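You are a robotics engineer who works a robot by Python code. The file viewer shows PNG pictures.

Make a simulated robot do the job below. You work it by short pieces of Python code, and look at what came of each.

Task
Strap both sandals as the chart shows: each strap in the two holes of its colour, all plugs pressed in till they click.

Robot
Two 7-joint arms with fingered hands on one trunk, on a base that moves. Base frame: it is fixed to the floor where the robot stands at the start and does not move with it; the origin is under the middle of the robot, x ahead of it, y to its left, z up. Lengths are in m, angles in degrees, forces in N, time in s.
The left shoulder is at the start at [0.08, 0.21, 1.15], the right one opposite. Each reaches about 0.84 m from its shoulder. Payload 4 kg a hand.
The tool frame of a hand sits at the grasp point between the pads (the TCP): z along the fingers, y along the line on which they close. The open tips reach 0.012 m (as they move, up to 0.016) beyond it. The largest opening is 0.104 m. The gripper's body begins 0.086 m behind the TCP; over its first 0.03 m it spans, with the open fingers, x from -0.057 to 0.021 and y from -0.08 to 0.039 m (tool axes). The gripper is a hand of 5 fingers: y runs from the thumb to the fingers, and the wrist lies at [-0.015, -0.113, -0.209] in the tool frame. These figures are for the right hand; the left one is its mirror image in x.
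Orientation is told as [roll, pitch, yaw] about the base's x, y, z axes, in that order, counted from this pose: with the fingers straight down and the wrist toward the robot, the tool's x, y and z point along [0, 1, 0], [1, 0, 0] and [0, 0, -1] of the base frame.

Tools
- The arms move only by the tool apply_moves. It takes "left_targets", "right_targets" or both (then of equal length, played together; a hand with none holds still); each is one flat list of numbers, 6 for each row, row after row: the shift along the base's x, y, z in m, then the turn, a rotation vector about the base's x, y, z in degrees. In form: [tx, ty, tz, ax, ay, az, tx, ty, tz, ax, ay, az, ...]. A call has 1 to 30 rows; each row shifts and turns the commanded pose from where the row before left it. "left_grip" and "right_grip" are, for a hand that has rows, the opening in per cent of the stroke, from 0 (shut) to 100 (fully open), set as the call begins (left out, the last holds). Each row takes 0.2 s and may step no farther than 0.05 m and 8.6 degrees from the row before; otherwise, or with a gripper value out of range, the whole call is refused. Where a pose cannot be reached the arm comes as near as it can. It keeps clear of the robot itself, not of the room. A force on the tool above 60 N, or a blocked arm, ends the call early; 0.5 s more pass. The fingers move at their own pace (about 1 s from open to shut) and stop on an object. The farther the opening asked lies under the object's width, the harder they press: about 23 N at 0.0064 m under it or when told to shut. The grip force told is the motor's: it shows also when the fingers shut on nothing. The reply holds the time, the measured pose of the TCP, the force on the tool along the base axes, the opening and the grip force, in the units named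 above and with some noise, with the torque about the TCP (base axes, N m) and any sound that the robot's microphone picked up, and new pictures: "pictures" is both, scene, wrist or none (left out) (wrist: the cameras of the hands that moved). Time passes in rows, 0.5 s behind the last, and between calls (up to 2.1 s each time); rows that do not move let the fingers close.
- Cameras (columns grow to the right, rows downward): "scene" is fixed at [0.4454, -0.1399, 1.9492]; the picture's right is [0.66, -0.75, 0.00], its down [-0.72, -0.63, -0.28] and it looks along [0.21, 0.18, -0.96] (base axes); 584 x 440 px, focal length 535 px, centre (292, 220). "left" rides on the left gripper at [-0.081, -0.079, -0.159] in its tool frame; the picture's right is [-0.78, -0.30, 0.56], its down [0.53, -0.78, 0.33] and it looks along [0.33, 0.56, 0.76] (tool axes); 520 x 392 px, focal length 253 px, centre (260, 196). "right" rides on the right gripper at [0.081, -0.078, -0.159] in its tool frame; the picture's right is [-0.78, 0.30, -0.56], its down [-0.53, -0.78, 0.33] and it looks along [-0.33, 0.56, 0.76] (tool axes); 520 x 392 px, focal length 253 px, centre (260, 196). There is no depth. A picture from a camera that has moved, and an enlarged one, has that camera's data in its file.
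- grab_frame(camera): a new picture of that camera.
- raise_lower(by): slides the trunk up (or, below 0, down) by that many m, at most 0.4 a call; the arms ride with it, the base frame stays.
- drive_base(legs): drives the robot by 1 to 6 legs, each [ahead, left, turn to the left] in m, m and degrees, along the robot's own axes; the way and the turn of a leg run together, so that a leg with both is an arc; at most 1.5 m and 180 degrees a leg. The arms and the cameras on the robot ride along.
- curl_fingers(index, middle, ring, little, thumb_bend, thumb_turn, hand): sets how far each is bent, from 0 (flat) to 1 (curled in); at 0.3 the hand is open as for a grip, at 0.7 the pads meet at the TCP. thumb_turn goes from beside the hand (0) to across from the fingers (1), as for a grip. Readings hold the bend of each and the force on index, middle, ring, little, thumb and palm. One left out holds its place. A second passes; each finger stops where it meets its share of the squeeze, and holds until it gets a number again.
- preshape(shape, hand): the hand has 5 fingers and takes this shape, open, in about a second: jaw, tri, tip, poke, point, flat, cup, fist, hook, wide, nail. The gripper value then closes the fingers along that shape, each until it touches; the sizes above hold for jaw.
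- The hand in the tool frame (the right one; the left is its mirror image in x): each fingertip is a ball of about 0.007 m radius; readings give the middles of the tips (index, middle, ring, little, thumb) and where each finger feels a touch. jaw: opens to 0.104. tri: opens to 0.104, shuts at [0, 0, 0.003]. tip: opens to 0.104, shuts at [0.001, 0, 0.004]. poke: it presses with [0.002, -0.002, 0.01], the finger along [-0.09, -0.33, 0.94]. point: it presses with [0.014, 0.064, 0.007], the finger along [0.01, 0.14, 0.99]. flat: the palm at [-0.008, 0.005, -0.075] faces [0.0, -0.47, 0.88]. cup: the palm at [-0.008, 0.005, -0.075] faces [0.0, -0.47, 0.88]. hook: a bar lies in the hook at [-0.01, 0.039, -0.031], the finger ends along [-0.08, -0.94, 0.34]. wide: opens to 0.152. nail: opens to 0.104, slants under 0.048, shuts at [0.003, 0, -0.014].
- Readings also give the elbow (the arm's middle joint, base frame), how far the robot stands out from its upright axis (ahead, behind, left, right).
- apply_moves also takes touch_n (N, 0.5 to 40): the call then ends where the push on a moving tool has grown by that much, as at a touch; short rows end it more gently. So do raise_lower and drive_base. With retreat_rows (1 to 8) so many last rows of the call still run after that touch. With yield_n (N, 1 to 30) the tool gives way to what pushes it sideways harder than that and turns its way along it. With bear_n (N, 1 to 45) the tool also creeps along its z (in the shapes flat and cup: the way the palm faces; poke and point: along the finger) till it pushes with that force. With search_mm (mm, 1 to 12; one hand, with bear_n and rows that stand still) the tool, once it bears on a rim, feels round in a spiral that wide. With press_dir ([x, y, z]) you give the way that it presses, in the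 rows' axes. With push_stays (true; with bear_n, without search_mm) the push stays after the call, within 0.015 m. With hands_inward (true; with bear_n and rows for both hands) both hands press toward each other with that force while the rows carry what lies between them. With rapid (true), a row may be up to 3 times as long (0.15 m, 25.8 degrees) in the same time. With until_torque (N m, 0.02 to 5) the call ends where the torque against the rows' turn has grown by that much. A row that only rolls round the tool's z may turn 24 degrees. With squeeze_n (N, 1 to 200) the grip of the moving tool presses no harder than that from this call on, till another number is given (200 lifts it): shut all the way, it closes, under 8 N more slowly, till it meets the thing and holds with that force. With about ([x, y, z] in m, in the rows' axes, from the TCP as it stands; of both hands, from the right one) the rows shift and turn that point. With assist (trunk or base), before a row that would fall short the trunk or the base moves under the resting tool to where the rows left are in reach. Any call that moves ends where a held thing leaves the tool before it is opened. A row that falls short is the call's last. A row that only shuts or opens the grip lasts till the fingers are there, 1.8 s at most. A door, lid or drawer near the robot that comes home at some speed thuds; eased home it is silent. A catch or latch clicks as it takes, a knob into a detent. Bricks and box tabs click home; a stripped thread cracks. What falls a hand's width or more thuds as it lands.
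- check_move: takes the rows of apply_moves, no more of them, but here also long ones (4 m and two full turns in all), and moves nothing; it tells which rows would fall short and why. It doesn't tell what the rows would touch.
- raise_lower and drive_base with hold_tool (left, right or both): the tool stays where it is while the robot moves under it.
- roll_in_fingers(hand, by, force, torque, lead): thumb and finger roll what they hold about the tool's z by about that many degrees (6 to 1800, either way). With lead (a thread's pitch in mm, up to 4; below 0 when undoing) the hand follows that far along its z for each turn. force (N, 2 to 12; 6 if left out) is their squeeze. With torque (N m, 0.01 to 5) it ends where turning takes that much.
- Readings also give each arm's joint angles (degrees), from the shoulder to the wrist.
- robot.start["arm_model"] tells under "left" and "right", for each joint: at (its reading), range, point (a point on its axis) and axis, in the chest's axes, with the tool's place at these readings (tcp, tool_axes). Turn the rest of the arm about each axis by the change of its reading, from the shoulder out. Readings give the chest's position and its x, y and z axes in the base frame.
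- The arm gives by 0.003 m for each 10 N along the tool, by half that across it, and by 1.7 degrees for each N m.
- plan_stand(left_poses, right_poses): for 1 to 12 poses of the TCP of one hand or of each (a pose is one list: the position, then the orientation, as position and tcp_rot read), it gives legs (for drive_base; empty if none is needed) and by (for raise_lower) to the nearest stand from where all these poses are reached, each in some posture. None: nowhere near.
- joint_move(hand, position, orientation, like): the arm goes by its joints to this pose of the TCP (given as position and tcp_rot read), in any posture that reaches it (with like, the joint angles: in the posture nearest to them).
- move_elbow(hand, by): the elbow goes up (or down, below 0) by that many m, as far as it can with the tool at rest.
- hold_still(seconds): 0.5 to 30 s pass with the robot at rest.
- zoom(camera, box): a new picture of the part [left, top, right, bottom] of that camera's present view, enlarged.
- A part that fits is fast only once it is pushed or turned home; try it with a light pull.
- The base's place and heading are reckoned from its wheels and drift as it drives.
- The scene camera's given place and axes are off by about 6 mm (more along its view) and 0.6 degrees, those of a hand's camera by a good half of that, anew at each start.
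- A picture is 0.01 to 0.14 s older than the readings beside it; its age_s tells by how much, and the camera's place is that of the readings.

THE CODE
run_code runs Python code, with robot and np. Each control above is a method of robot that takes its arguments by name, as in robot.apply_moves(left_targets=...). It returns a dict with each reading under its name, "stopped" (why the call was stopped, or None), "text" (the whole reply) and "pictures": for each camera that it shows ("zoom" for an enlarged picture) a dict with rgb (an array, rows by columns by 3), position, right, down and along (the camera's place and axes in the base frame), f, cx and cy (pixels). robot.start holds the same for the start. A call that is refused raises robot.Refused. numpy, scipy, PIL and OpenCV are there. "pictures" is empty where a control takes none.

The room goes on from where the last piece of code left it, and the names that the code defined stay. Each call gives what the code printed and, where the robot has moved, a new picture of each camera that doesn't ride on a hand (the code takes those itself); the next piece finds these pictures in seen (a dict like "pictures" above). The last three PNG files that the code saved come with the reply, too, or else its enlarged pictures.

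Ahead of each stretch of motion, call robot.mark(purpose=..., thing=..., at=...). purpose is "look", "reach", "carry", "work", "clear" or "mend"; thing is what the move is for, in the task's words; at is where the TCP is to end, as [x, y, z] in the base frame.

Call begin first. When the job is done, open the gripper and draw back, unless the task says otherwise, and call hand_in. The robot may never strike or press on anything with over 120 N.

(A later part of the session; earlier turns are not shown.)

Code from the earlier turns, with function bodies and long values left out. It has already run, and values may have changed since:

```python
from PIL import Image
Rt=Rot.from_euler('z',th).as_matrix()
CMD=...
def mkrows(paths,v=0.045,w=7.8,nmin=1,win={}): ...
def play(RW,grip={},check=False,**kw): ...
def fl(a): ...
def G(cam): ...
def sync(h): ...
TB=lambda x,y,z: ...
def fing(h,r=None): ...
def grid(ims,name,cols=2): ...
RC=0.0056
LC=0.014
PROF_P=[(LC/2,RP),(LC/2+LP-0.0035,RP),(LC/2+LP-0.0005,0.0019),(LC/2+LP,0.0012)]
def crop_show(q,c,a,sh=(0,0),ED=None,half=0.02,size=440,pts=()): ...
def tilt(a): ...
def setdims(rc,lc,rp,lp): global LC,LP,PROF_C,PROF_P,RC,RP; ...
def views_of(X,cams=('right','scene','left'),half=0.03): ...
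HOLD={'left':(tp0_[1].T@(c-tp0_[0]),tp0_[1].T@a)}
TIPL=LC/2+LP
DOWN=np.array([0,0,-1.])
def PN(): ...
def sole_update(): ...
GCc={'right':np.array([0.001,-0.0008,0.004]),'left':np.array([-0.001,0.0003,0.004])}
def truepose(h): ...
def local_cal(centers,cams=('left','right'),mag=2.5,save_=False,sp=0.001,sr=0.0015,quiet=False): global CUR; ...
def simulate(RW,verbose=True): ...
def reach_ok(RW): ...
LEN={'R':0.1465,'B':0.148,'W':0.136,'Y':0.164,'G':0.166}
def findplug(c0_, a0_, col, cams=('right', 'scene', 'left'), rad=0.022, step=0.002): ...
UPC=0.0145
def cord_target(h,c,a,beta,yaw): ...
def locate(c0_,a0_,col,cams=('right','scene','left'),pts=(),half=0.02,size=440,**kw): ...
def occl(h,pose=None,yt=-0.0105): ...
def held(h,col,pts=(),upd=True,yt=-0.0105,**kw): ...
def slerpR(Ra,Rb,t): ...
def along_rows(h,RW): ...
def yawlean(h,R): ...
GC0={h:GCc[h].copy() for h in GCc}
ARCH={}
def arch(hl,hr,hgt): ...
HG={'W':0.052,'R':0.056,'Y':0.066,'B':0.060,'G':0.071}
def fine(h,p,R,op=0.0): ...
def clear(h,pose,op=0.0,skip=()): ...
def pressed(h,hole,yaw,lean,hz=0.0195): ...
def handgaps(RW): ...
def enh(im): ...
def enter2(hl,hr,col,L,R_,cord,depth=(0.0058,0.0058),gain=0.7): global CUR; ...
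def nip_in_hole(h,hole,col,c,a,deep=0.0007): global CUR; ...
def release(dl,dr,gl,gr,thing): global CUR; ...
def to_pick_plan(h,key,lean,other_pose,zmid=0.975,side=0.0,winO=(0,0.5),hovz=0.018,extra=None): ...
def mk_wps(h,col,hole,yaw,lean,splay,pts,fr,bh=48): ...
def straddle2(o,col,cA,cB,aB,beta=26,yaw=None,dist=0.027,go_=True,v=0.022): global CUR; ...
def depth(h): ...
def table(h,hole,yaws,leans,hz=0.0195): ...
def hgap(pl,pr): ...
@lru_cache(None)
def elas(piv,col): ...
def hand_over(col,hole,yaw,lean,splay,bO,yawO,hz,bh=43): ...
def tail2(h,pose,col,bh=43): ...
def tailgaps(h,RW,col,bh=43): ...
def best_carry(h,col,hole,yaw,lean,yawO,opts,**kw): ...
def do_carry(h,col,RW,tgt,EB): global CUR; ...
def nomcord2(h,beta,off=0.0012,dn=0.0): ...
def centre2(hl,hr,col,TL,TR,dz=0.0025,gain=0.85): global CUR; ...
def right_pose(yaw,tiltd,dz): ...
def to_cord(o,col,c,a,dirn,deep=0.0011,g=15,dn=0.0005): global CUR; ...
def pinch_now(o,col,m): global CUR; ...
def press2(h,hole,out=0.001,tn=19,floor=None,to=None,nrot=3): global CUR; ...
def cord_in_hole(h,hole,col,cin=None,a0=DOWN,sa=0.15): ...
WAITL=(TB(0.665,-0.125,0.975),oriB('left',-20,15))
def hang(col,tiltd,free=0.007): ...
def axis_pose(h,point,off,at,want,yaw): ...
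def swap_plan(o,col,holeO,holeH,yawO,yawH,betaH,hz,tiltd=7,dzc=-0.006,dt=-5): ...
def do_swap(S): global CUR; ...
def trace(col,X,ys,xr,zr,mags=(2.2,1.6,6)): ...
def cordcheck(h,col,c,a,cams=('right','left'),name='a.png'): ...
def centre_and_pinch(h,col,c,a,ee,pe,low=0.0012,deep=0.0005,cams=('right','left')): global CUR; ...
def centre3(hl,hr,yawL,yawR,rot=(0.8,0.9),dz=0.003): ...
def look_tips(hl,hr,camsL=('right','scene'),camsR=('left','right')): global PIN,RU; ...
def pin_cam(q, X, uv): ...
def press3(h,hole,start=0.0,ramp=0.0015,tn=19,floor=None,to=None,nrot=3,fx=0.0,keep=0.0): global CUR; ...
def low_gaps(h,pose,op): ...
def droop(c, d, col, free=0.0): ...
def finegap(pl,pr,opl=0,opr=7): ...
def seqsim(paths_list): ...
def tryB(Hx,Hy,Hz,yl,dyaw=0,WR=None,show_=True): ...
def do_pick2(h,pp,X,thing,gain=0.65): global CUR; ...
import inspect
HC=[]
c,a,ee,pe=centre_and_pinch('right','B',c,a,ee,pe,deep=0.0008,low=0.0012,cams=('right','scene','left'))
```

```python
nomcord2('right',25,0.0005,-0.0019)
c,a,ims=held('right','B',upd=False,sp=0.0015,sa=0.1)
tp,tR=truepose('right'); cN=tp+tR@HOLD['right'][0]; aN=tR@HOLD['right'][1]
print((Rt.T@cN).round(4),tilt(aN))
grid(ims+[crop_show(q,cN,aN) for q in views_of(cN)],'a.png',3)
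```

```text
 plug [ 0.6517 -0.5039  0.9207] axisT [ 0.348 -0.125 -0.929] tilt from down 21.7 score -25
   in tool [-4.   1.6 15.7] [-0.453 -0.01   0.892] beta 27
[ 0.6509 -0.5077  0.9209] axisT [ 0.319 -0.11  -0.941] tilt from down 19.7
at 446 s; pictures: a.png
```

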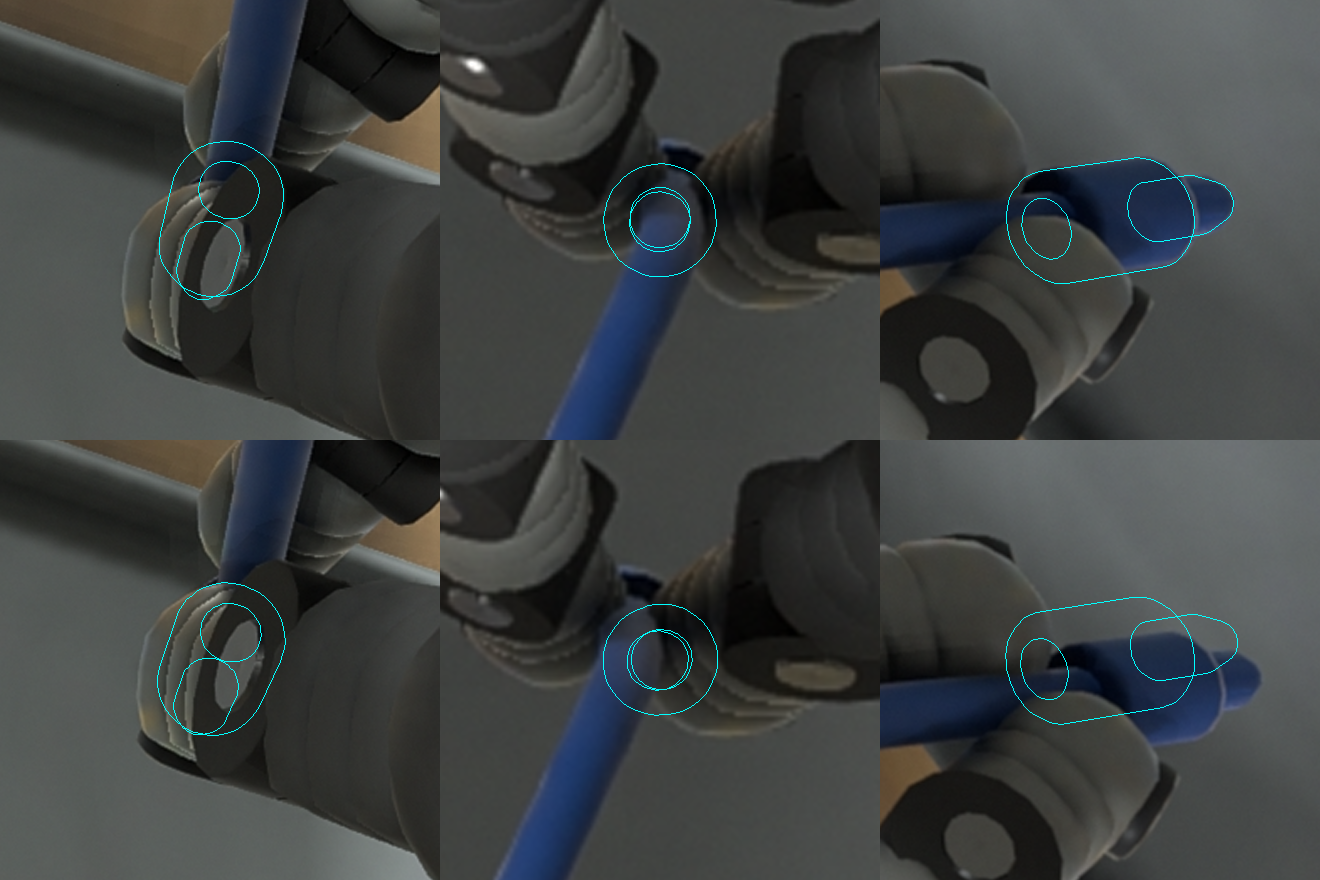

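```python
nomcord2('right',26,0.0005,-0.0012)
N=PN(); ch=N['LL4']-N['LR3']; ch[2]=0; ch/=np.linalg.norm(ch); print('chord T',(Rt.T@ch).round(3))
def hangpose(hole,z,yaw,tiltd,back=0.0,dirn=None):
    dirn=ch if dirn is None else dirn
    want=np.cos(np.radians(tiltd))*DOWN-np.sin(np.radians(tiltd))*dirn
    return axis_pose('right',PN()[hole]*(1,1,0)+(0,0,z)-back*dirn,HOLD['right'][0],HOLD['right'][1],want,yaw)
def freeend(pose,col='B',low=0.007):
    p,R=pose; c=p+R@HOLD['right'][0]; d=-(R@HOLD['right'][1]); t0=np.degrees(np.arccos(d[2])); dirn=d*(1,1,0); dirn/=np.linalg.norm(dirn)
    x,z,t=HANG(int(round(t0/2)*2),col); return c+x*dirn+(0,0,z-low),np.sin(np.radians(t-3))*dirn+np.cos(np.radians(t-3))*DOWN,dirn
import functools
@functools.lru_cache(None)
def HANG(t,col): return hang(col,t)
for yawR in (24,15):
  PR=hangpose('LR3',0.945,yawR,8,0.012); cf,af,dn_=freeend(PR); print('R',(Rt.T@PR[0]).round(3),np.round(yawlean('right',PR[1])),'free',(Rt.T@cf).round(3),tilt(af),clear('right',PR))
  for beta in (34,40,46):
    for yaw in (5,-5,-15,-24):
        gp=cord_target('left',cf,af,beta,yaw); print('  ',beta,yaw,np.round(yawlean('left',gp[1])),'gap %.3f'%hgap(gp,PR),clear('left',gp,7)[0][0],end=' | final')
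        for yr in (0,-10): print(' %.3f'%hgap(pressed('left','LL4',yaw,beta),pressed('right','LR3',yr,26)),end='')
        print()
for yr in (10,0,-10,-20): print(yr,clear('right',pressed('right','LR3',yr,26)))
```

```text
chord T [-0.386  0.922  0.   ]
R [ 0.612 -0.262  0.962] [24. 18.  0.] free [ 0.571 -0.17   0.905] axisT [-0.205  0.49  -0.847] tilt from down 32.1 ([(np.float64(44.4), 'LY', 'index'), (np.float64(57.7), 'LR', 'index')], 'low 0.952 thumb at [ 0.604 -0.264  0.959]')
   34 5 [10.  3.  8.] gap -0.008 (np.float64(40.4), 'LR', 'index') | final 0.035 0.022
   34 -5 [ 3.  4. 13.] gap -0.009 (np.float64(37.7), 'LR', 'index') | final 0.037 0.034
   34 -15 [-4.  6. 17.] gap -0.006 (np.float64(34.8), 'LR', 'index') | final 0.037 0.037
   34 -24 [-11.   8.  21.] gap 0.001 (np.float64(32.1), 'LR', 'index') | final 0.036 0.036
   40 5 [11.  9.  8.] gap -0.008 (np.float64(40.8), 'LR', 'index') | final 0.037 0.037
   40 -5 [ 4. 10. 13.] gap -0.003 (np.float64(38.1), 'LR', 'index') | final 0.037 0.037
   40 -15 [-3. 12. 17.] gap 0.006 (np.float64(35.0), 'LR', 'index') | final 0.037 0.037
   40 -24 [-9. 14. 22.] gap 0.016 (np.float64(32.0), 'LR', 'index') | final 0.037 0.037
   46 5 [12. 15.  8.] gap 0.002 (np.float64(41.2), 'LR', 'index') | final 0.038 0.038
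   46 -5 [ 6. 16. 13.] gap 0.011 (np.float64(38.4), 'LR', 'index') | final 0.037 0.037
   46 -15 [-1. 17. 18.] gap 0.022 (np.float64(35.2), 'LR', 'index') | final 0.037 0.037
   46 -24 [-7. 20. 22.] gap 0.034 (np.float64(31.7), 'LR', 'index') | final 0.037 0.037
R [ 0.612 -0.262  0.962] [15. 18. -1.] free [ 0.571 -0.17   0.905] axisT [-0.205  0.49  -0.847] tilt from down 32.1 ([(np.float64(45.0), 'LY', 'index'), (np.float64(58.2), 'LR', 'index')], 'low 0.951 thumb at [ 0.603 -0.264  0.958]')
   34 5 [10.  3.  8.] gap -0.011 (np.float64(40.4), 'LR', 'index') | final 0.035 0.022
   34 -5 [ 3.  4. 13.] gap -0.014 (np.float64(37.7), 'LR', 'index') | final 0.037 0.034
   34 -15 [-4.  6. 17.] gap -0.012 (np.float64(34.8), 'LR', 'index') | final 0.037 0.037
   34 -24 [-11.   8.  21.] gap -0.006 (np.float64(32.1), 'LR', 'index') | final 0.036 0.036
   40 5 [11.  9.  8.] gap -0.014 (np.float64(40.8), 'LR', 'index') | final 0.037 0.037
   40 -5 [ 4. 10. 13.] gap -0.011 (np.float64(38.1), 'LR', 'index') | final 0.037 0.037
   40 -15 [-3. 12. 17.] gap -0.003 (np.float64(35.0), 'LR', 'index') | final 0.037 0.037
   40 -24 [-9. 14. 22.] gap 0.008 (np.float64(32.0), 'LR', 'index') | final 0.037 0.037
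   46 5 [12. 15.  8.] gap -0.008 (np.float64(41.2), 'LR', 'index') | final 0.038 0.038
   46 -5 [ 6. 16. 13.] gap 0.000 (np.float64(38.4), 'LR', 'index') | final 0.037 0.037
   46 -15 [-1. 17. 18.] gap 0.013 (np.float64(35.2), 'LR', 'index') | final 0.037 0.037
   46 -24 [-7. 20. 22.] gap 0.025 (np.float64(31.7), 'LR', 'index') | final 0.037 0.037
10 ([(np.float64(-7.6), 'RY', 'little'), (np.float64(-3.1), 'LY', 'index')], 'low 0.865 thumb at [ 0.597 -0.253  0.872]')
0 ([(np.float64(-3.5), 'RB', 'little'), (np.float64(-0.8), 'RY', 'ring')], 'low 0.865 thumb at [ 0.597 -0.252  0.872]')
-10 ([(np.float64(-8.1), 'RB', 'little'), (np.float64(-0.9), 'RG', 'little')], 'low 0.865 thumb at [ 0.597 -0.251  0.872]')
-20 ([(np.float64(-7.9), 'RB', 'little'), (np.float64(-4.5), 'RG', 'little')], 'low 0.865 thumb at [ 0.597 -0.249  0.872]')
at 446 s; pictures: none, as the robot has not moved
```

```python
sync('left'); sync('right')
def TBp(x,y,z): return TB(x,y,z)
PR=hangpose('LR3',0.947,32,7,0.012); cf,af,dn_=freeend(PR)
gp=cord_target('left',cf,af,42,-15); PL=(gp[0]+ch*0.036+(0,0,0.012),gp[1])
print('PR',(Rt.T@PR[0]).round(3),np.round(yawlean('right',PR[1])),'PL',(Rt.T@PL[0]).round(3),np.round(yawlean('left',PL[1])),'gap at grasp',hgap(gp,PR))
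L0,R0_=[x.copy() for x in CMD['left']],[x.copy() for x in CMD['right']]
# phase 1: both rise together
R1=(R0_[0]+TB(-0.004,0.012,0.045),slerpR(R0_[1],PR[1],0.10)); L1=(L0[0]+TB(-0.004,0.022,0.035),L0[1])
RW1=mkrows({'left':[L1],'right':[R1]},v=0.02,w=5); g1=simulate(RW1); print(handgaps(RW1).round(3))
def strap_pts(pose,col='B'):
    p,R=pose; c=p+R@HOLD['right'][0]; cf,af,d=freeend(pose,col); top=(c+cf)/2; top[2]=c[2]+0.032
    return [cf,cf+af*0.013,cf-af*0.025,cf-af*0.045-d*0.004,top,c+(R@HOLD['right'][1])*0.013]
def carrycheck(RW,col='B',op=7):
    A=np.array([a[0] for v in ARCH.values() for a in arch(*v)])
    for i,(pl,pr) in enumerate(zip(along_rows('left',RW),along_rows('right',RW))):
        S=strap_pts(pr,col); F=fine('left',*pl,op)
        print(i,'L',(Rt.T@pl[0]).round(3),'R',(Rt.T@pr[0]).round(3),'free',(Rt.T@S[1]).round(3),'arch %.3f'%(min(np.linalg.norm(A-X,axis=1).min() for X in S)-0.008),'left-strap %.3f'%min(np.linalg.norm(X-f[0])-f[1]-0.005 for X in S for f in F),'hands %.3f'%hgap(pl,pr),'Rarch',clear('right',pr)[0][0][0])
CMD['left']=list(L1); CMD['right']=list(R1)
LP=[(TB(0.545,-0.40,1.10),slerpR(L1[1],PL[1],0.14)),(TB(0.525,-0.24,1.07),slerpR(L1[1],PL[1],0.5)),(PL[0]+TB(-0.005,0.01,0.045),slerpR(L1[1],PL[1],0.85)),PL]
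RP=[(TB(0.635,-0.41,0.995),slerpR(R1[1],PR[1],0.3)),(TB(0.618,-0.295,0.99),slerpR(R1[1],PR[1],0.8)),PR]
RW2=mkrows({'left':LP,'right':RP},v=0.045,w=7.8,win={'right':(0.15,1)})
print(len(RW2['left'])); carrycheck(RW2)
CMD['left']=list(L0); CMD['right']=list(R0_)
RWall={h:np.vstack([RW1[h],RW2[h]]) for h in RW1}; print(simulate(RWall),reach_ok(RWall))
```

```text
PR [ 0.613 -0.262  0.964] [31. 19.  1.] PL [ 0.561 -0.142  0.934] [-2. 14. 17.] gap at grasp 0.021729897220449917
  sim left 4 rows q [13, 93, -81, 100, 54, -49, -20] err 0.0000 margin 31 elbow [ 0.49 -0.    1.17] gaps: table 0.219 post 0.285 shelf 0.290
  sim right 4 rows q [32, 90, -81, 50, 118, -86, -61] err 0.0000 margin 29 elbow [ 0.37 -0.68  1.15] gaps: table 0.238 post 0.054 shelf 0.085
  arm-arm gap min 0.021 at row 0, end 0.029
[0.021 0.025 0.028 0.029]
17
0 L [ 0.563 -0.447  1.08 ] R [ 0.645 -0.492  0.982] free [ 0.55  -0.457  0.9  ] arch 0.088 left-strap 0.078 hands 0.036 Rarch 122.3
1 L [ 0.555 -0.426  1.089] R [ 0.645 -0.492  0.982] free [ 0.55  -0.457  0.9  ] arch 0.088 left-strap 0.094 hands 0.052 Rarch 122.3
2 L [ 0.546 -0.4    1.096] R [ 0.645 -0.49   0.982] free [ 0.55  -0.454  0.901] arch 0.086 left-strap 0.114 hands 0.075 Rarch 120.8
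3 L [ 0.541 -0.371  1.095] R [ 0.643 -0.479  0.984] free [ 0.549 -0.441  0.905] arch 0.074 left-strap 0.121 hands 0.089 Rarch 113.0
4 L [ 0.538 -0.342  1.089] R [ 0.641 -0.46   0.987] free [ 0.548 -0.418  0.908] arch 0.055 left-strap 0.120 hands 0.093 Rarch 100.8
5 L [ 0.534 -0.313  1.084] R [ 0.639 -0.439  0.99 ] free [ 0.547 -0.393  0.911] arch 0.038 left-strap 0.120 hands 0.096 Rarch 89.6
6 L [ 0.53  -0.284  1.078] R [ 0.636 -0.419  0.993] free [ 0.546 -0.369  0.916] arch 0.030 left-strap 0.121 hands 0.101 Rarch 80.5
7 L [ 0.527 -0.255  1.072] R [ 0.633 -0.4    0.994] free [ 0.545 -0.345  0.917] arch 0.030 left-strap 0.124 hands 0.108 Rarch 73.0
8 L [ 0.528 -0.23   1.061] R [ 0.631 -0.381  0.994] free [ 0.545 -0.321  0.919] arch 0.027 left-strap 0.121 hands 0.114 Rarch 67.0
9 L [ 0.534 -0.21   1.045] R [ 0.628 -0.362  0.993] free [ 0.546 -0.298  0.918] arch 0.029 left-strap 0.112 hands 0.112 Rarch 63.3
10 L [ 0.54  -0.19   1.028] R [ 0.625 -0.344  0.992] free [ 0.546 -0.274  0.919] arch 0.041 left-strap 0.102 hands 0.106 Rarch 61.6
11 L [ 0.546 -0.169  1.011] R [ 0.623 -0.325  0.991] free [ 0.548 -0.251  0.919] arch 0.041 left-strap 0.091 hands 0.103 Rarch 60.4
12 L [ 0.551 -0.149  0.994] R [ 0.62  -0.307  0.99 ] free [ 0.55  -0.227  0.92 ] arch 0.043 left-strap 0.081 hands 0.105 Rarch 61.9
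13 L [ 0.556 -0.136  0.976] R [ 0.617 -0.291  0.985] free [ 0.554 -0.205  0.915] arch 0.046 left-strap 0.070 hands 0.098 Rarch 62.8
14 L [ 0.559 -0.137  0.957] R [ 0.615 -0.277  0.976] free [ 0.56  -0.185  0.908] arch 0.047 left-strap 0.047 hands 0.073 Rarch 61.6
15 L [ 0.561 -0.141  0.941] R [ 0.613 -0.266  0.967] free [ 0.566 -0.171  0.899] arch 0.040 left-strap 0.028 hands 0.056 Rarch 50.4
16 L [ 0.561 -0.142  0.934] R [ 0.613 -0.262  0.964] free [ 0.569 -0.164  0.896] arch 0.036 left-strap 0.019 hands 0.049 Rarch 45.8
  sim left 21 rows q [55, 69, -73, 107, 67, -89, 52] err 0.0000 margin 25 elbow [0.37 0.16 1.04] gaps: table 0.148 post 0.285 shelf 0.290
  sim right 21 rows q [22, 95, -96, 82, 100, -45, 26] err 0.0000 margin 29 elbow [ 0.4  -0.64  1.19] gaps: table 0.173 post 0.054 shelf 0.085
  arm-arm gap min 0.021 at row 0, end 0.049
0.021444916675844316 True
at 448 s; pictures: scene
```

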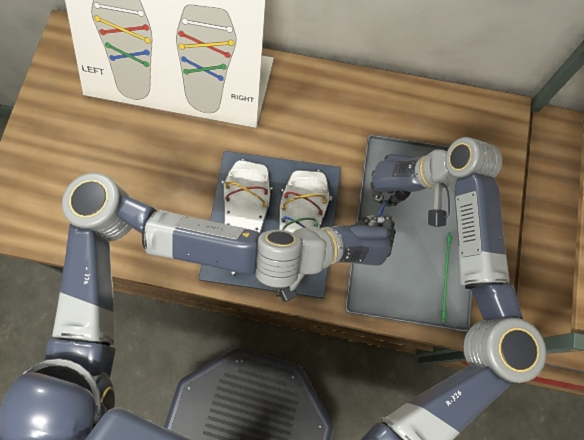

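```python
robot.mark(purpose='carry',thing='blue strap',at=fl(PR[0]))
r=play(RW1); fing('left'); fing('right')
if not r['stopped']:
    r=play(RW2,{'left':16}); CUR={}; fing('right')
    GCc['left']=GC0['left'].copy()
HC=[PN()['LL4'],PN()['LR3']]
sole_update(); local_cal(HC)
cf,af,dn_=freeend(truepose('right'))
c1=findplug(cf,af,'B',rad=0.03); print((Rt.T@cf).round(4),(Rt.T@c1).round(4))
cB,aB,ims=locate(c1,af,'B',half=0.03); grid(ims,'a.png',3)
for cam in ('right','left'):
    Image.fromarray(np.asarray(G(cam)['rgb']).astype(np.uint8)).resize((1040,784),Image.BICUBIC).save(cam+'.png')
```

```text
t 449.3 stopped: None {}
  left T [ 0.5679 -0.4565  1.0756] err mm [ 1.3 -0.3 -0.3] deg 0.1 F [-0.6  0.  -0.2] w 0.0039 gf 3.0 elbow [ 0.49 -0.    1.17] q [14, 93, -80, 101, 54, -49, -19]
  right T [ 0.6456 -0.4913  0.9818] err mm [0.5 0.8 0.1] deg 0.4 F [-0.3 -0.3 -0.8] w 0.0 gf 6.4 elbow [ 0.37 -0.68  1.16] q [32, 91, -82, 51, 118, -85, -60]
  | left joints allow a turn about the tool's z of: [90.0, -240.0] | right joints allow a turn about the tool's z of: [50.0, -30.0] | stops so far: 1
   idx [-1.   8.5  5.5] thumb [ -0.5 -11.1   3.1] forces [2.5, 0.0, 0.1, 0.0, 2.6, 0.0] [('left_touch', [[-0.0031, 0.0038, 0.0053], None, None, None, [-0.0031, -0.0054, 0.004]])]
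   idx [1.  6.9 5. ] thumb [-0.5 -8.9  3.9] forces [0.0, 0.1, 0.0, 0.1, 0.0, 0.1] []
t 453.9 stopped: None {}
  left T [ 0.5634 -0.1426  0.9349] err mm [ 2.  -0.3  0.5] deg 0.3 F [0.2 0.2 0.6] w 0.0153 gf 0.1 elbow [0.37 0.16 1.05] q [56, 71, -74, 108, 68, -88, 53]
  right T [ 0.6128 -0.2596  0.9648] err mm [0.2 2.  1.1] deg 0.5 F [-0.1  0.3  0.5] w 0.0 gf 5.8 elbow [ 0.39 -0.63  1.2 ] q [22, 98, -97, 82, 101, -44, 26]
  | left joints allow a turn about the tool's z of: [160.0, -150.0] | right joints allow a turn about the tool's z of: [130.0, -100.0] | stops so far: 1
   idx [1.  6.9 5. ] thumb [ 0.2 -8.5  4.1] forces [0.1, 0.1, 0.0, 0.0, 0.0, 0.0] []
   soles {'L': [1.6, -1.9, np.float64(-0.5), 3], 'R': [-0.8, -0.4, np.float64(-0.22), 0]}
   corr left 4 holes [-0.5  0.7  0. ] rms 0.33 | right 2 holes [ 0.5 -0.4  0.4] rms 0.28
[ 0.5755 -0.1672  0.9087] [ 0.5744 -0.1977  0.8827]
Traceback (most recent call last):
  File "code86", line 43, in cem
    x=mu+RNG.standard_normal((n*(3 if it==0 else 1),5))@L.T; x[0]=mu; s,A=ev(x,dl); el=x[np.argsort(-s)[:n//10]]
                                                                          ~~^^^^^^
  File "code86", line 41, in ev
    A=a0_+x[:,3:4]*u+x[:,4:5]*v; A/=np.linalg.norm(A,axis=1)[:,None]; return score(PV,c0_+x[:,:3],A,dl,col)-pw*((x/sig)**2).sum(1),A
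                                                                             ~~~~~^^^^^^^^^^^^^^^^^^^^^^^^^
  File "code86", line 30, in score
    X,Nn,W=outline(q,C,A); I=[]
           ~~~~~~~^^^^^^^
  File "code85", line 24, in outline
    side(LC/2+0.0005,LC/2+LP-0.0035,RP,RP,4,1.3); side(LC/2+LP-0.0035,LC/2+LP-0.001,RP,0.0019,2,1.3); arc(LC/2+LP-0.0008,0.0011,0.0008,1,5,1.3)
                     ~~~~^~~
TypeError: unsupported operand type(s) for +: 'float' and 'list'
at 456 s; pictures: scene, 5930_zoom.png, 5933_zoom.png, 5936_zoom.png
```

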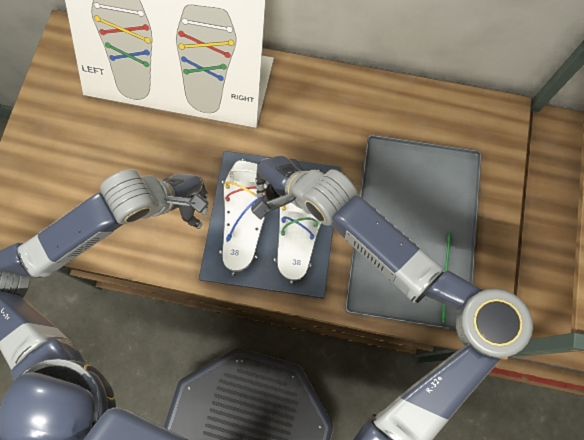

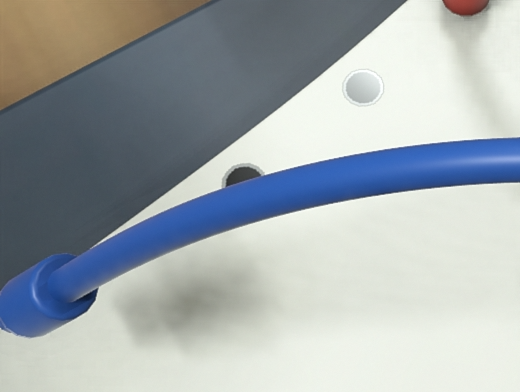

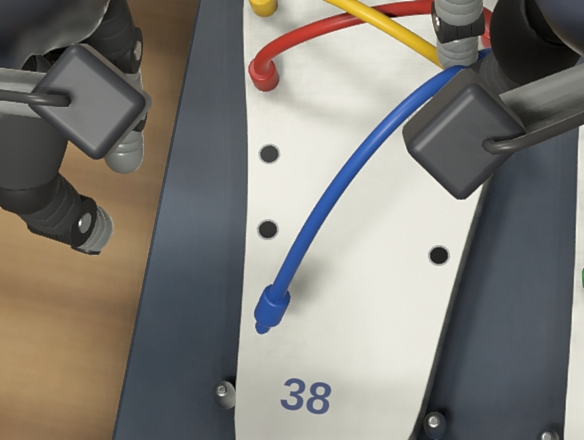

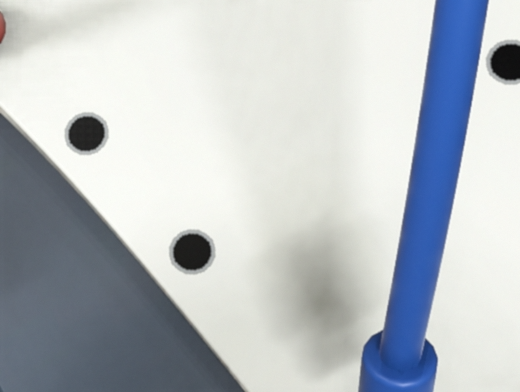

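```python
import linecache, types, re
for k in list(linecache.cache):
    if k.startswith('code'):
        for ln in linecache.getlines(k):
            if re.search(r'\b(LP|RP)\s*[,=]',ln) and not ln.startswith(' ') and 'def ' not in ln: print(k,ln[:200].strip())
print(TIPL,LC)
import dis
def gnames(co):
    s={i.argval for i in dis.get_instructions(co) if i.opname=='LOAD_GLOBAL'}
    for c_ in co.co_consts:
        if isinstance(c_,types.CodeType): s|=gnames(c_)
    return s
ALLG={}
for k,v in list(globals().items()):
    if isinstance(v,types.FunctionType) and v.__code__.co_filename.startswith('code'):
        for n_ in gnames(v.__code__): ALLG.setdefault(n_,[]).append(k)
for n_ in ['LP','RP','PL','PR','L0','L1','R1','R0_','N','ch','cf','af','gp','RW1','RW2','c1','g1','dn_','pl','g','c','a','r','HANG','HC_','t','cam']:
    if n_ in ALLG: print(n_,ALLG[n_])
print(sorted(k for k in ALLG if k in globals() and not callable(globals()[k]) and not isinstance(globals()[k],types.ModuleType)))
```

```text
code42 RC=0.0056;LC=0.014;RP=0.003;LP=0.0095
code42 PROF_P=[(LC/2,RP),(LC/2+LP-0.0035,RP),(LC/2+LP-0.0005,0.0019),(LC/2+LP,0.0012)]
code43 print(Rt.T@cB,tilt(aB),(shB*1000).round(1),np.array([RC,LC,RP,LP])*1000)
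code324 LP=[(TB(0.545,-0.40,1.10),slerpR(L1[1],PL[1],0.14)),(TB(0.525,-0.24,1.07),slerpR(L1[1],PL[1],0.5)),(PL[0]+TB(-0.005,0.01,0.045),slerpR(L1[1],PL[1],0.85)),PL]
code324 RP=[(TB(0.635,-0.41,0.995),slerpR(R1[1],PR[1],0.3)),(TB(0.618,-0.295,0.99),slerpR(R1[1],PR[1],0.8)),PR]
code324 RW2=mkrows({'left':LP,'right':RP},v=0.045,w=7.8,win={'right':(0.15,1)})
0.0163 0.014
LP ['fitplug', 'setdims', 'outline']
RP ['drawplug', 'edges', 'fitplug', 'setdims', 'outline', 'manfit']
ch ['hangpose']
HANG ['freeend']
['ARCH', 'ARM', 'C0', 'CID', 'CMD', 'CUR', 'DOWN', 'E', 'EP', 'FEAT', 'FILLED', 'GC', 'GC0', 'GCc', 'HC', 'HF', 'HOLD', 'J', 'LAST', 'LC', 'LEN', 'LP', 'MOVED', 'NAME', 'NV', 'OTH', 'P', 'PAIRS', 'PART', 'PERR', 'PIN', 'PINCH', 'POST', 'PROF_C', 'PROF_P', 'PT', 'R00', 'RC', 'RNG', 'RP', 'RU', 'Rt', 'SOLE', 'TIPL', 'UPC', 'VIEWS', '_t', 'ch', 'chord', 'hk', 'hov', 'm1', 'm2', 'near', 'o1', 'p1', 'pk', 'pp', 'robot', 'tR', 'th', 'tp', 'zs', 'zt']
at 456 s; pictures: none, as the robot has not moved
```

```python
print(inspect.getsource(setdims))
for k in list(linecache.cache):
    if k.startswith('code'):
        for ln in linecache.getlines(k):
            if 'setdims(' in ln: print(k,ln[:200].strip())
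print(RC,LC,PROF_P,TIPL)
RP=float(PROF_P[0][1]); LP=float(PROF_P[-1][0]-LC/2); print(RP,LP)
# find the plug from the scene picture first, then refine
c1=findplug(TB(0.548,-0.19,0.895),af,'B',rad=0.024); print((Rt.T@c1).round(4))
cB,aB,ims=locate(c1,Rt@np.array([-0.3,0.2,-0.93]),'B',half=0.03); grid(ims,'a.png',3)
for cam in ('right','left'):
    Image.fromarray(np.asarray(G(cam)['rgb']).astype(np.uint8)).resize((1040,784),Image.BICUBIC).save(cam+'.png')
```

```text
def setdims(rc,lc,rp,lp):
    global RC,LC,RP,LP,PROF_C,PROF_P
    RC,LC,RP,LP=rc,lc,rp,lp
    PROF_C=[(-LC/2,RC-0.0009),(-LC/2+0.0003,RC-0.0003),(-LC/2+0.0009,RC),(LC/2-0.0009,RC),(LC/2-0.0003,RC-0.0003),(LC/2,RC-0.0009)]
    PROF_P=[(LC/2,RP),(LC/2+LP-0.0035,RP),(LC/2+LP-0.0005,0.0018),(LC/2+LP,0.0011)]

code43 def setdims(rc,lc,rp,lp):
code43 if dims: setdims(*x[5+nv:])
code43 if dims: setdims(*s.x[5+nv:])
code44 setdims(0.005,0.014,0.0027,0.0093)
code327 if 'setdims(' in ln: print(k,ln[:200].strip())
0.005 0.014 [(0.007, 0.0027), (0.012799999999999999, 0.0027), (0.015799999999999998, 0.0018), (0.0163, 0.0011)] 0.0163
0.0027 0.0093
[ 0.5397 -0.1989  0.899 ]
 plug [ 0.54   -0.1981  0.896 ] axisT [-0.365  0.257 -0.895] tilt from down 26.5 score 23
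at 456 s; pictures: a.png, right.png, left.png
```

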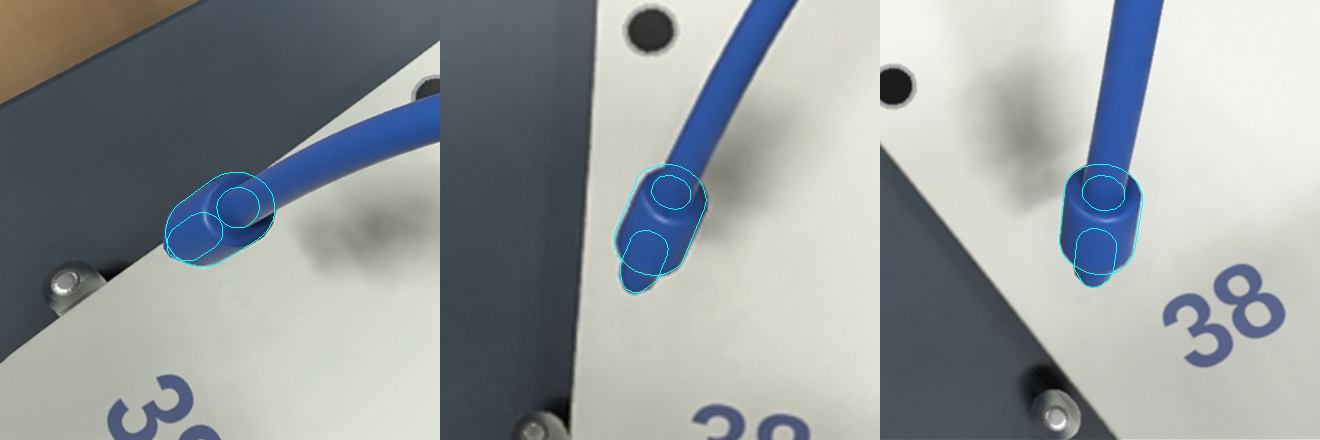

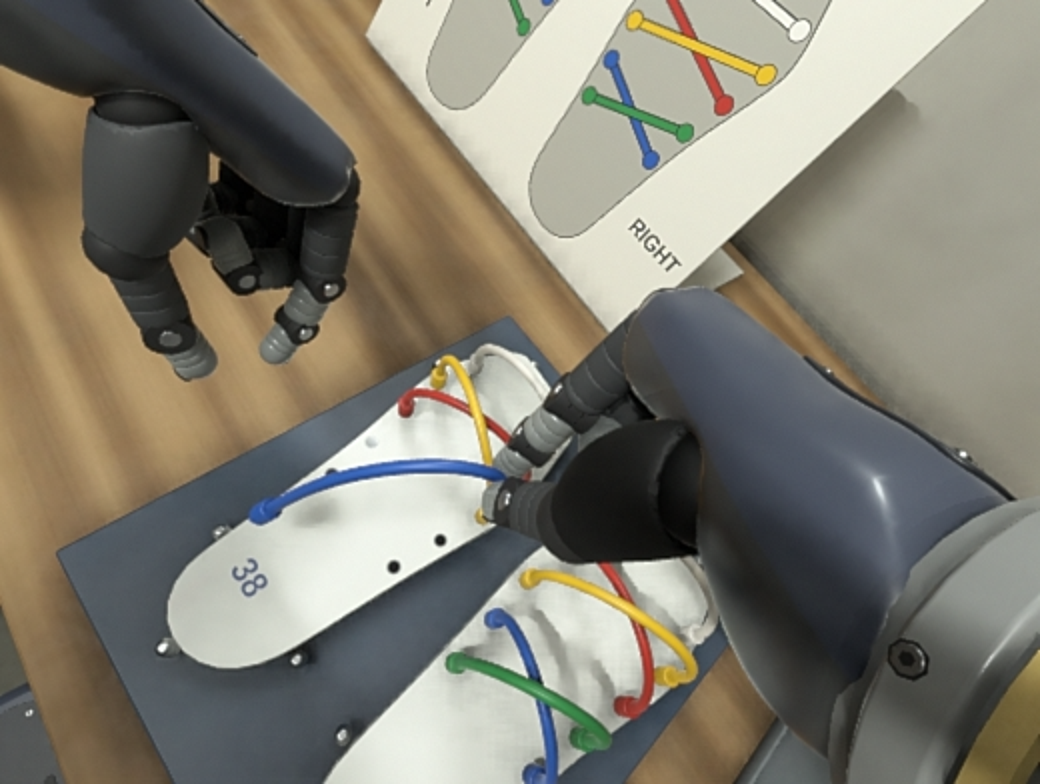

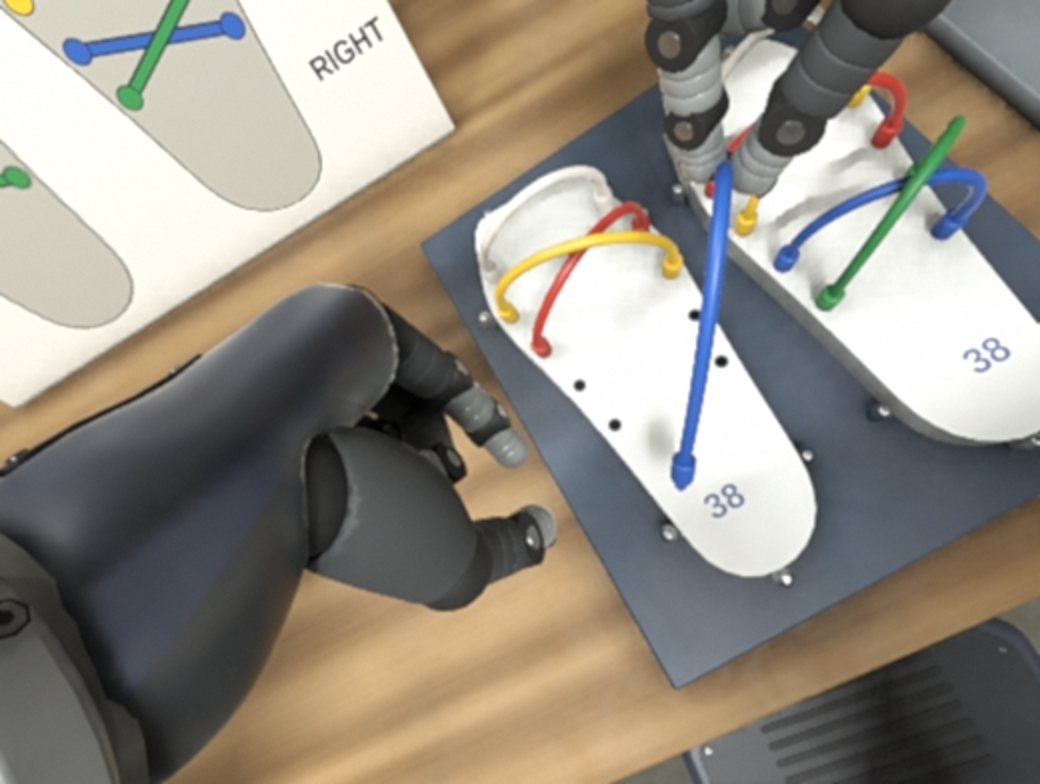

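```python
pr_=truepose('right'); print((Rt.T@pr_[0]).round(4),np.round(yawlean('right',pr_[1])))
for beta in (30,36,42):
    for yaw in (20,10,0,-10):
        gp=cord_target('left',cB,aB,beta,yaw); cl=clear('left',gp,7); print('  ',beta,yaw,np.round(yawlean('left',gp[1])),'gap %.3f'%hgap(gp,pr_),cl[1],end=' | final')
        for yl in (5,-5): print(' %.3f'%hgap(pressed('left','LL4',yl,beta),pressed('right','LR3',0,24)),end='')
        print()
c,a,ims=held('right','B',upd=False,sp=0.0015,sa=0.1)
tp,tR=truepose('right'); cN=tp+tR@HOLD['right'][0]; aN=tR@HOLD['right'][1]
print((Rt.T@cN).round(4),tilt(aN))
grid(ims+[crop_show(q,cN,aN) for q in views_of(cN)],'a.png',3)
```

```text
[ 0.6133 -0.2596  0.9658] [31. 19.  2.]
   30 20 [27.  7. 14.] gap -0.004 low 0.906 thumb at [ 0.531 -0.208  0.913] | final 0.016 0.029
   30 10 [19.  9. 17.] gap -0.006 low 0.907 thumb at [ 0.53  -0.205  0.914] | final 0.016 0.029
   30 0 [11. 12. 21.] gap -0.002 low 0.908 thumb at [ 0.53  -0.202  0.915] | final 0.016 0.029
   30 -10 [ 2. 16. 24.] gap 0.007 low 0.907 index at [ 0.573 -0.2    0.914] | final 0.016 0.029
   36 20 [29. 13. 14.] gap -0.005 low 0.906 thumb at [ 0.531 -0.208  0.913] | final 0.035 0.037
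   36 10 [21. 15. 18.] gap 0.000 low 0.907 thumb at [ 0.53  -0.205  0.914] | final 0.035 0.037
   36 0 [13. 18. 22.] gap 0.010 low 0.908 index at [ 0.572 -0.195  0.915] | final 0.035 0.037
   36 -10 [ 5. 21. 25.] gap 0.022 low 0.906 index at [ 0.573 -0.199  0.914] | final 0.035 0.037
   42 20 [30. 18. 14.] gap 0.004 low 0.906 thumb at [ 0.531 -0.208  0.913] | final 0.037 0.037
   42 10 [23. 21. 18.] gap 0.013 low 0.907 thumb at [ 0.53  -0.205  0.914] | final 0.037 0.037
   42 0 [15. 23. 22.] gap 0.026 low 0.907 index at [ 0.571 -0.193  0.915] | final 0.037 0.037
   42 -10 [ 8. 26. 26.] gap 0.040 low 0.906 index at [ 0.573 -0.197  0.913] | final 0.037 0.037
 plug [ 0.6124 -0.2601  0.9498] axisT [ 0.064 -0.117 -0.991] tilt from down 7.7 score -9
   in tool [-5.1 -0.7 15.2] [-0.444  0.017  0.896] beta 26
[ 0.6105 -0.2602  0.9492] axisT [ 0.046 -0.121 -0.992] tilt from down 7.4
at 456 s; pictures: a.png
```

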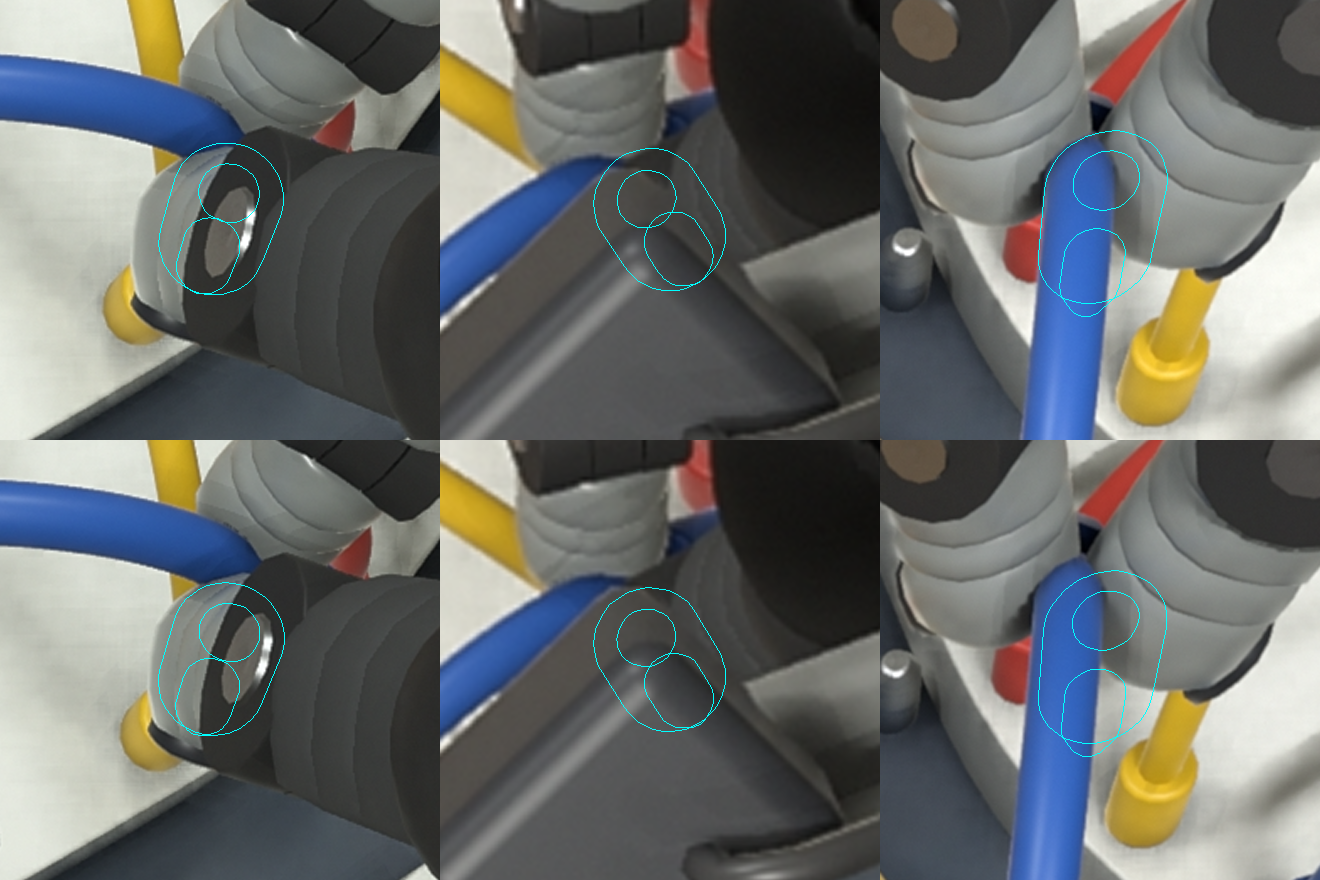

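```python
tp,tR=truepose('right'); pin=tp+tR@GCc['right']
ims=[]
for q in views_of(pin,half=0.045): ims.append(crop_show(q,pin,None,pts=[pin],half=0.04,size=520))
grid(ims,'a.png',3)
for t in (40,50,60,70,80,90): print(t,np.round(hang('B',t),3))
print('free - pinch',(Rt.T@(cB-pin)).round(4), np.linalg.norm((cB-pin)[:2]))
straddle2('left','B',cB-TB(-0.3,0.95,0),cB,aB,beta=39,yaw=-2,dist=0.026,go_=False)
```

```text
40 [ 0.093 -0.066 25.337]
50 [ 0.09  -0.075 22.867]
60 [ 0.085 -0.083 20.585]
70 [ 0.08  -0.091 18.456]
80 [ 0.075 -0.098 16.455]
90 [ 0.069 -0.105 14.558]
free - pinch [-0.0702  0.0609 -0.0664] 0.09292968893412441
  sim left 6 rows q [50, 64, -77, 110, 62, -86, 74] err 0.0000 margin 28 elbow [0.38 0.14 1.02] gaps: table 0.120 post 0.564 shelf 0.573
  arm-arm gap min 0.022 at row 5, end 0.022
   yaw -2 yaw/lean [13. 21. 23.]
   plug gaps [np.float64(51.3), np.float64(40.5), np.float64(25.9), np.float64(11.3), np.float64(3.4), np.float64(3.9)]
NOT MOVED 0.022140682655645876
at 456 s; pictures: a.png
```

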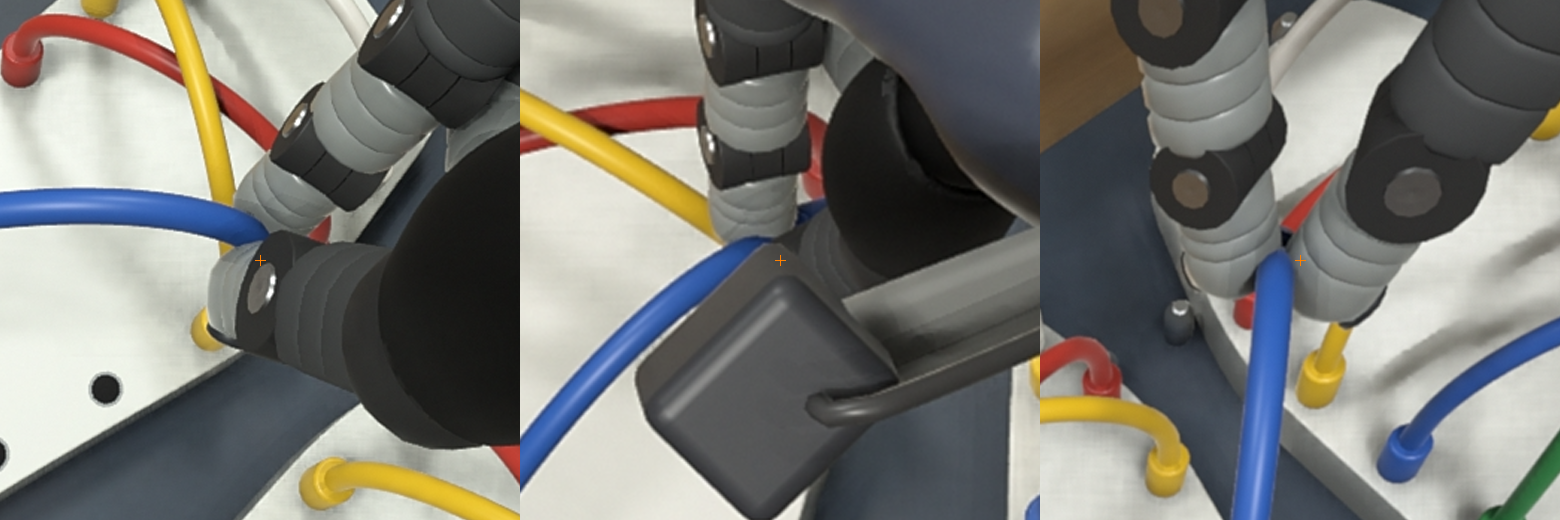

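```python
out=straddle2('left','B',cB-TB(-0.3,0.95,0),cB,aB,beta=39,yaw=-2,dist=0.026)
c,a,ee,pe=cordcheck('left','B',out[0],out[1],cams=('right','scene','left'))
```

```text
sim left 6 rows q [50, 64, -77, 110, 62, -86, 74] err 0.0000 margin 28 elbow [0.38 0.14 1.02] gaps: table 0.120 post 0.564 shelf 0.573
  arm-arm gap min 0.022 at row 5, end 0.022
   yaw -2 yaw/lean [13. 21. 23.]
   plug gaps [np.float64(51.3), np.float64(40.5), np.float64(25.9), np.float64(11.3), np.float64(3.4), np.float64(3.9)]
t 457.3 stopped: None {}
  left T [ 0.5456 -0.2015  0.912 ] err mm [-0.4 -2.2 -0.1] deg 0.2 F [-0.4  0.1  0.4] w 0.0153 gf 0.0 elbow [0.38 0.14 1.02] q [51, 64, -77, 111, 62, -86, 74]
  | left joints allow a turn about the tool's z of: [210.0, -140.0] | stops so far: 1
   corr left 2 holes [ 1.3  0.  -0.2] rms 0.46 | right 2 holes [ 0.5 -0.4  0.4] rms 0.30
 plug [ 0.5409 -0.1965  0.8949] axisT [-0.429  0.246 -0.869] tilt from down 29.6 score -2
   cord - pinch T [ 2.6  3.2 -1.4] tool [ 2.9  3.1 -0.9]
 plug [ 0.5423 -0.1957  0.8937] axisT [-0.187  0.333 -0.924] tilt from down 22.4 score -18
   cord - pinch: along 2.5 toward tips -2.0 side 1.2 beta 43 [0.67 0.18 0.72]
at 457 s; pictures: scene, a.png
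```

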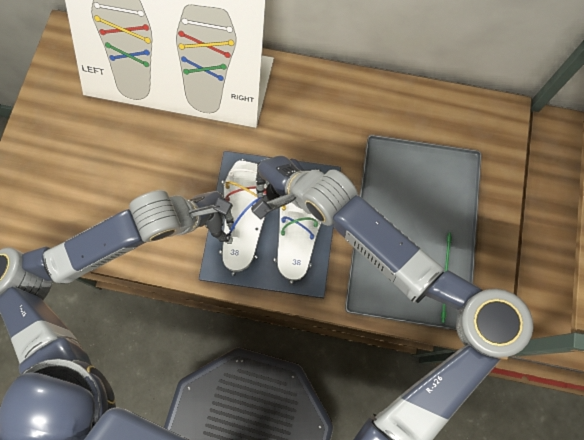

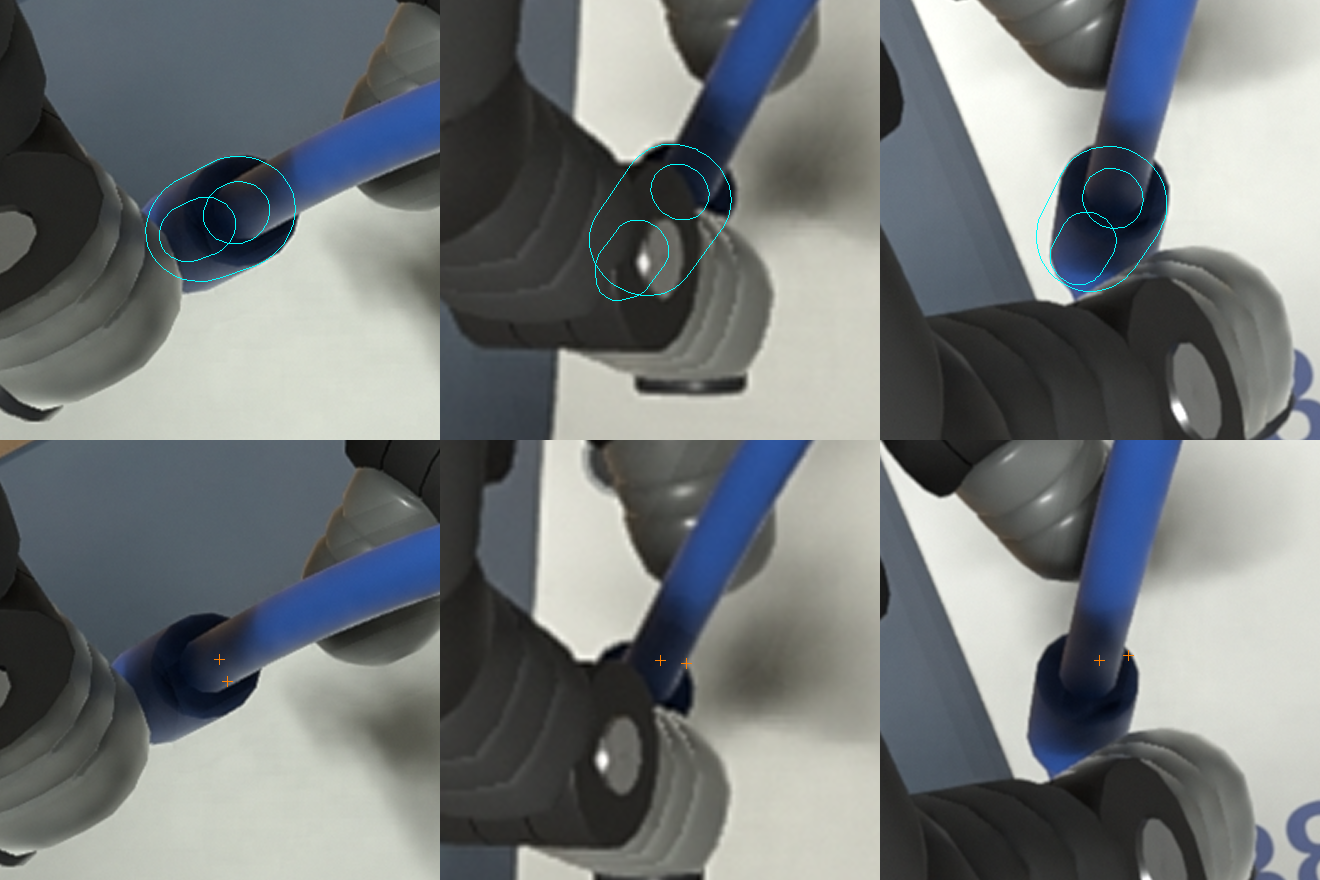

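```python
def cordrel(h,c,a):
    tp,tR=truepose(h); pin=tp+tR@GCc[h]; e=c-UPC*a-pin; at=tR.T@a; s=-1 if h=='right' else 1; b=np.arctan2(abs(at[0]),at[2]); pe=np.array([-s*np.cos(b),0,np.sin(b)]); et=tR.T@e
    print('   rel: along %.1f toward tips %.1f side %.1f beta %.0f'%(et@at*1000,et@pe*1000,et[1]*1000,np.degrees(b))); return (et@at,et@pe,et[1]),tR@pe
def cordcheck(h,col,c,a,cams=('right','left'),name='a.png',sa=0.05):
    c,a,ims=locate(c,a,col,cams=cams,sp=0.002,sa=sa,occ=occl(h,None,-0.017)); tp,tR=truepose(h); pin=tp+tR@GCc[h]
    ee,pe=cordrel(h,c,a)
    grid(ims+[crop_show(q,c-UPC*a,None,pts=[pin,c-UPC*a]) for q in views_of(c-UPC*a,cams)],name,len(ims)); return c,a,ee,pe
ee0,pe0=cordrel('left',cB,aB)
c,a,ee,pe=cordcheck('left','B',cB,aB,cams=('right','left'),sa=0.03)
```

```text
rel: along 0.1 toward tips -1.4 side 0.7 beta 39
 plug [ 0.5412 -0.1966  0.8952] axisT [-0.37   0.246 -0.896] tilt from down 26.4 score -8
   rel: along 0.6 toward tips -2.8 side 2.3 beta 38
at 457 s; pictures: a.png
```

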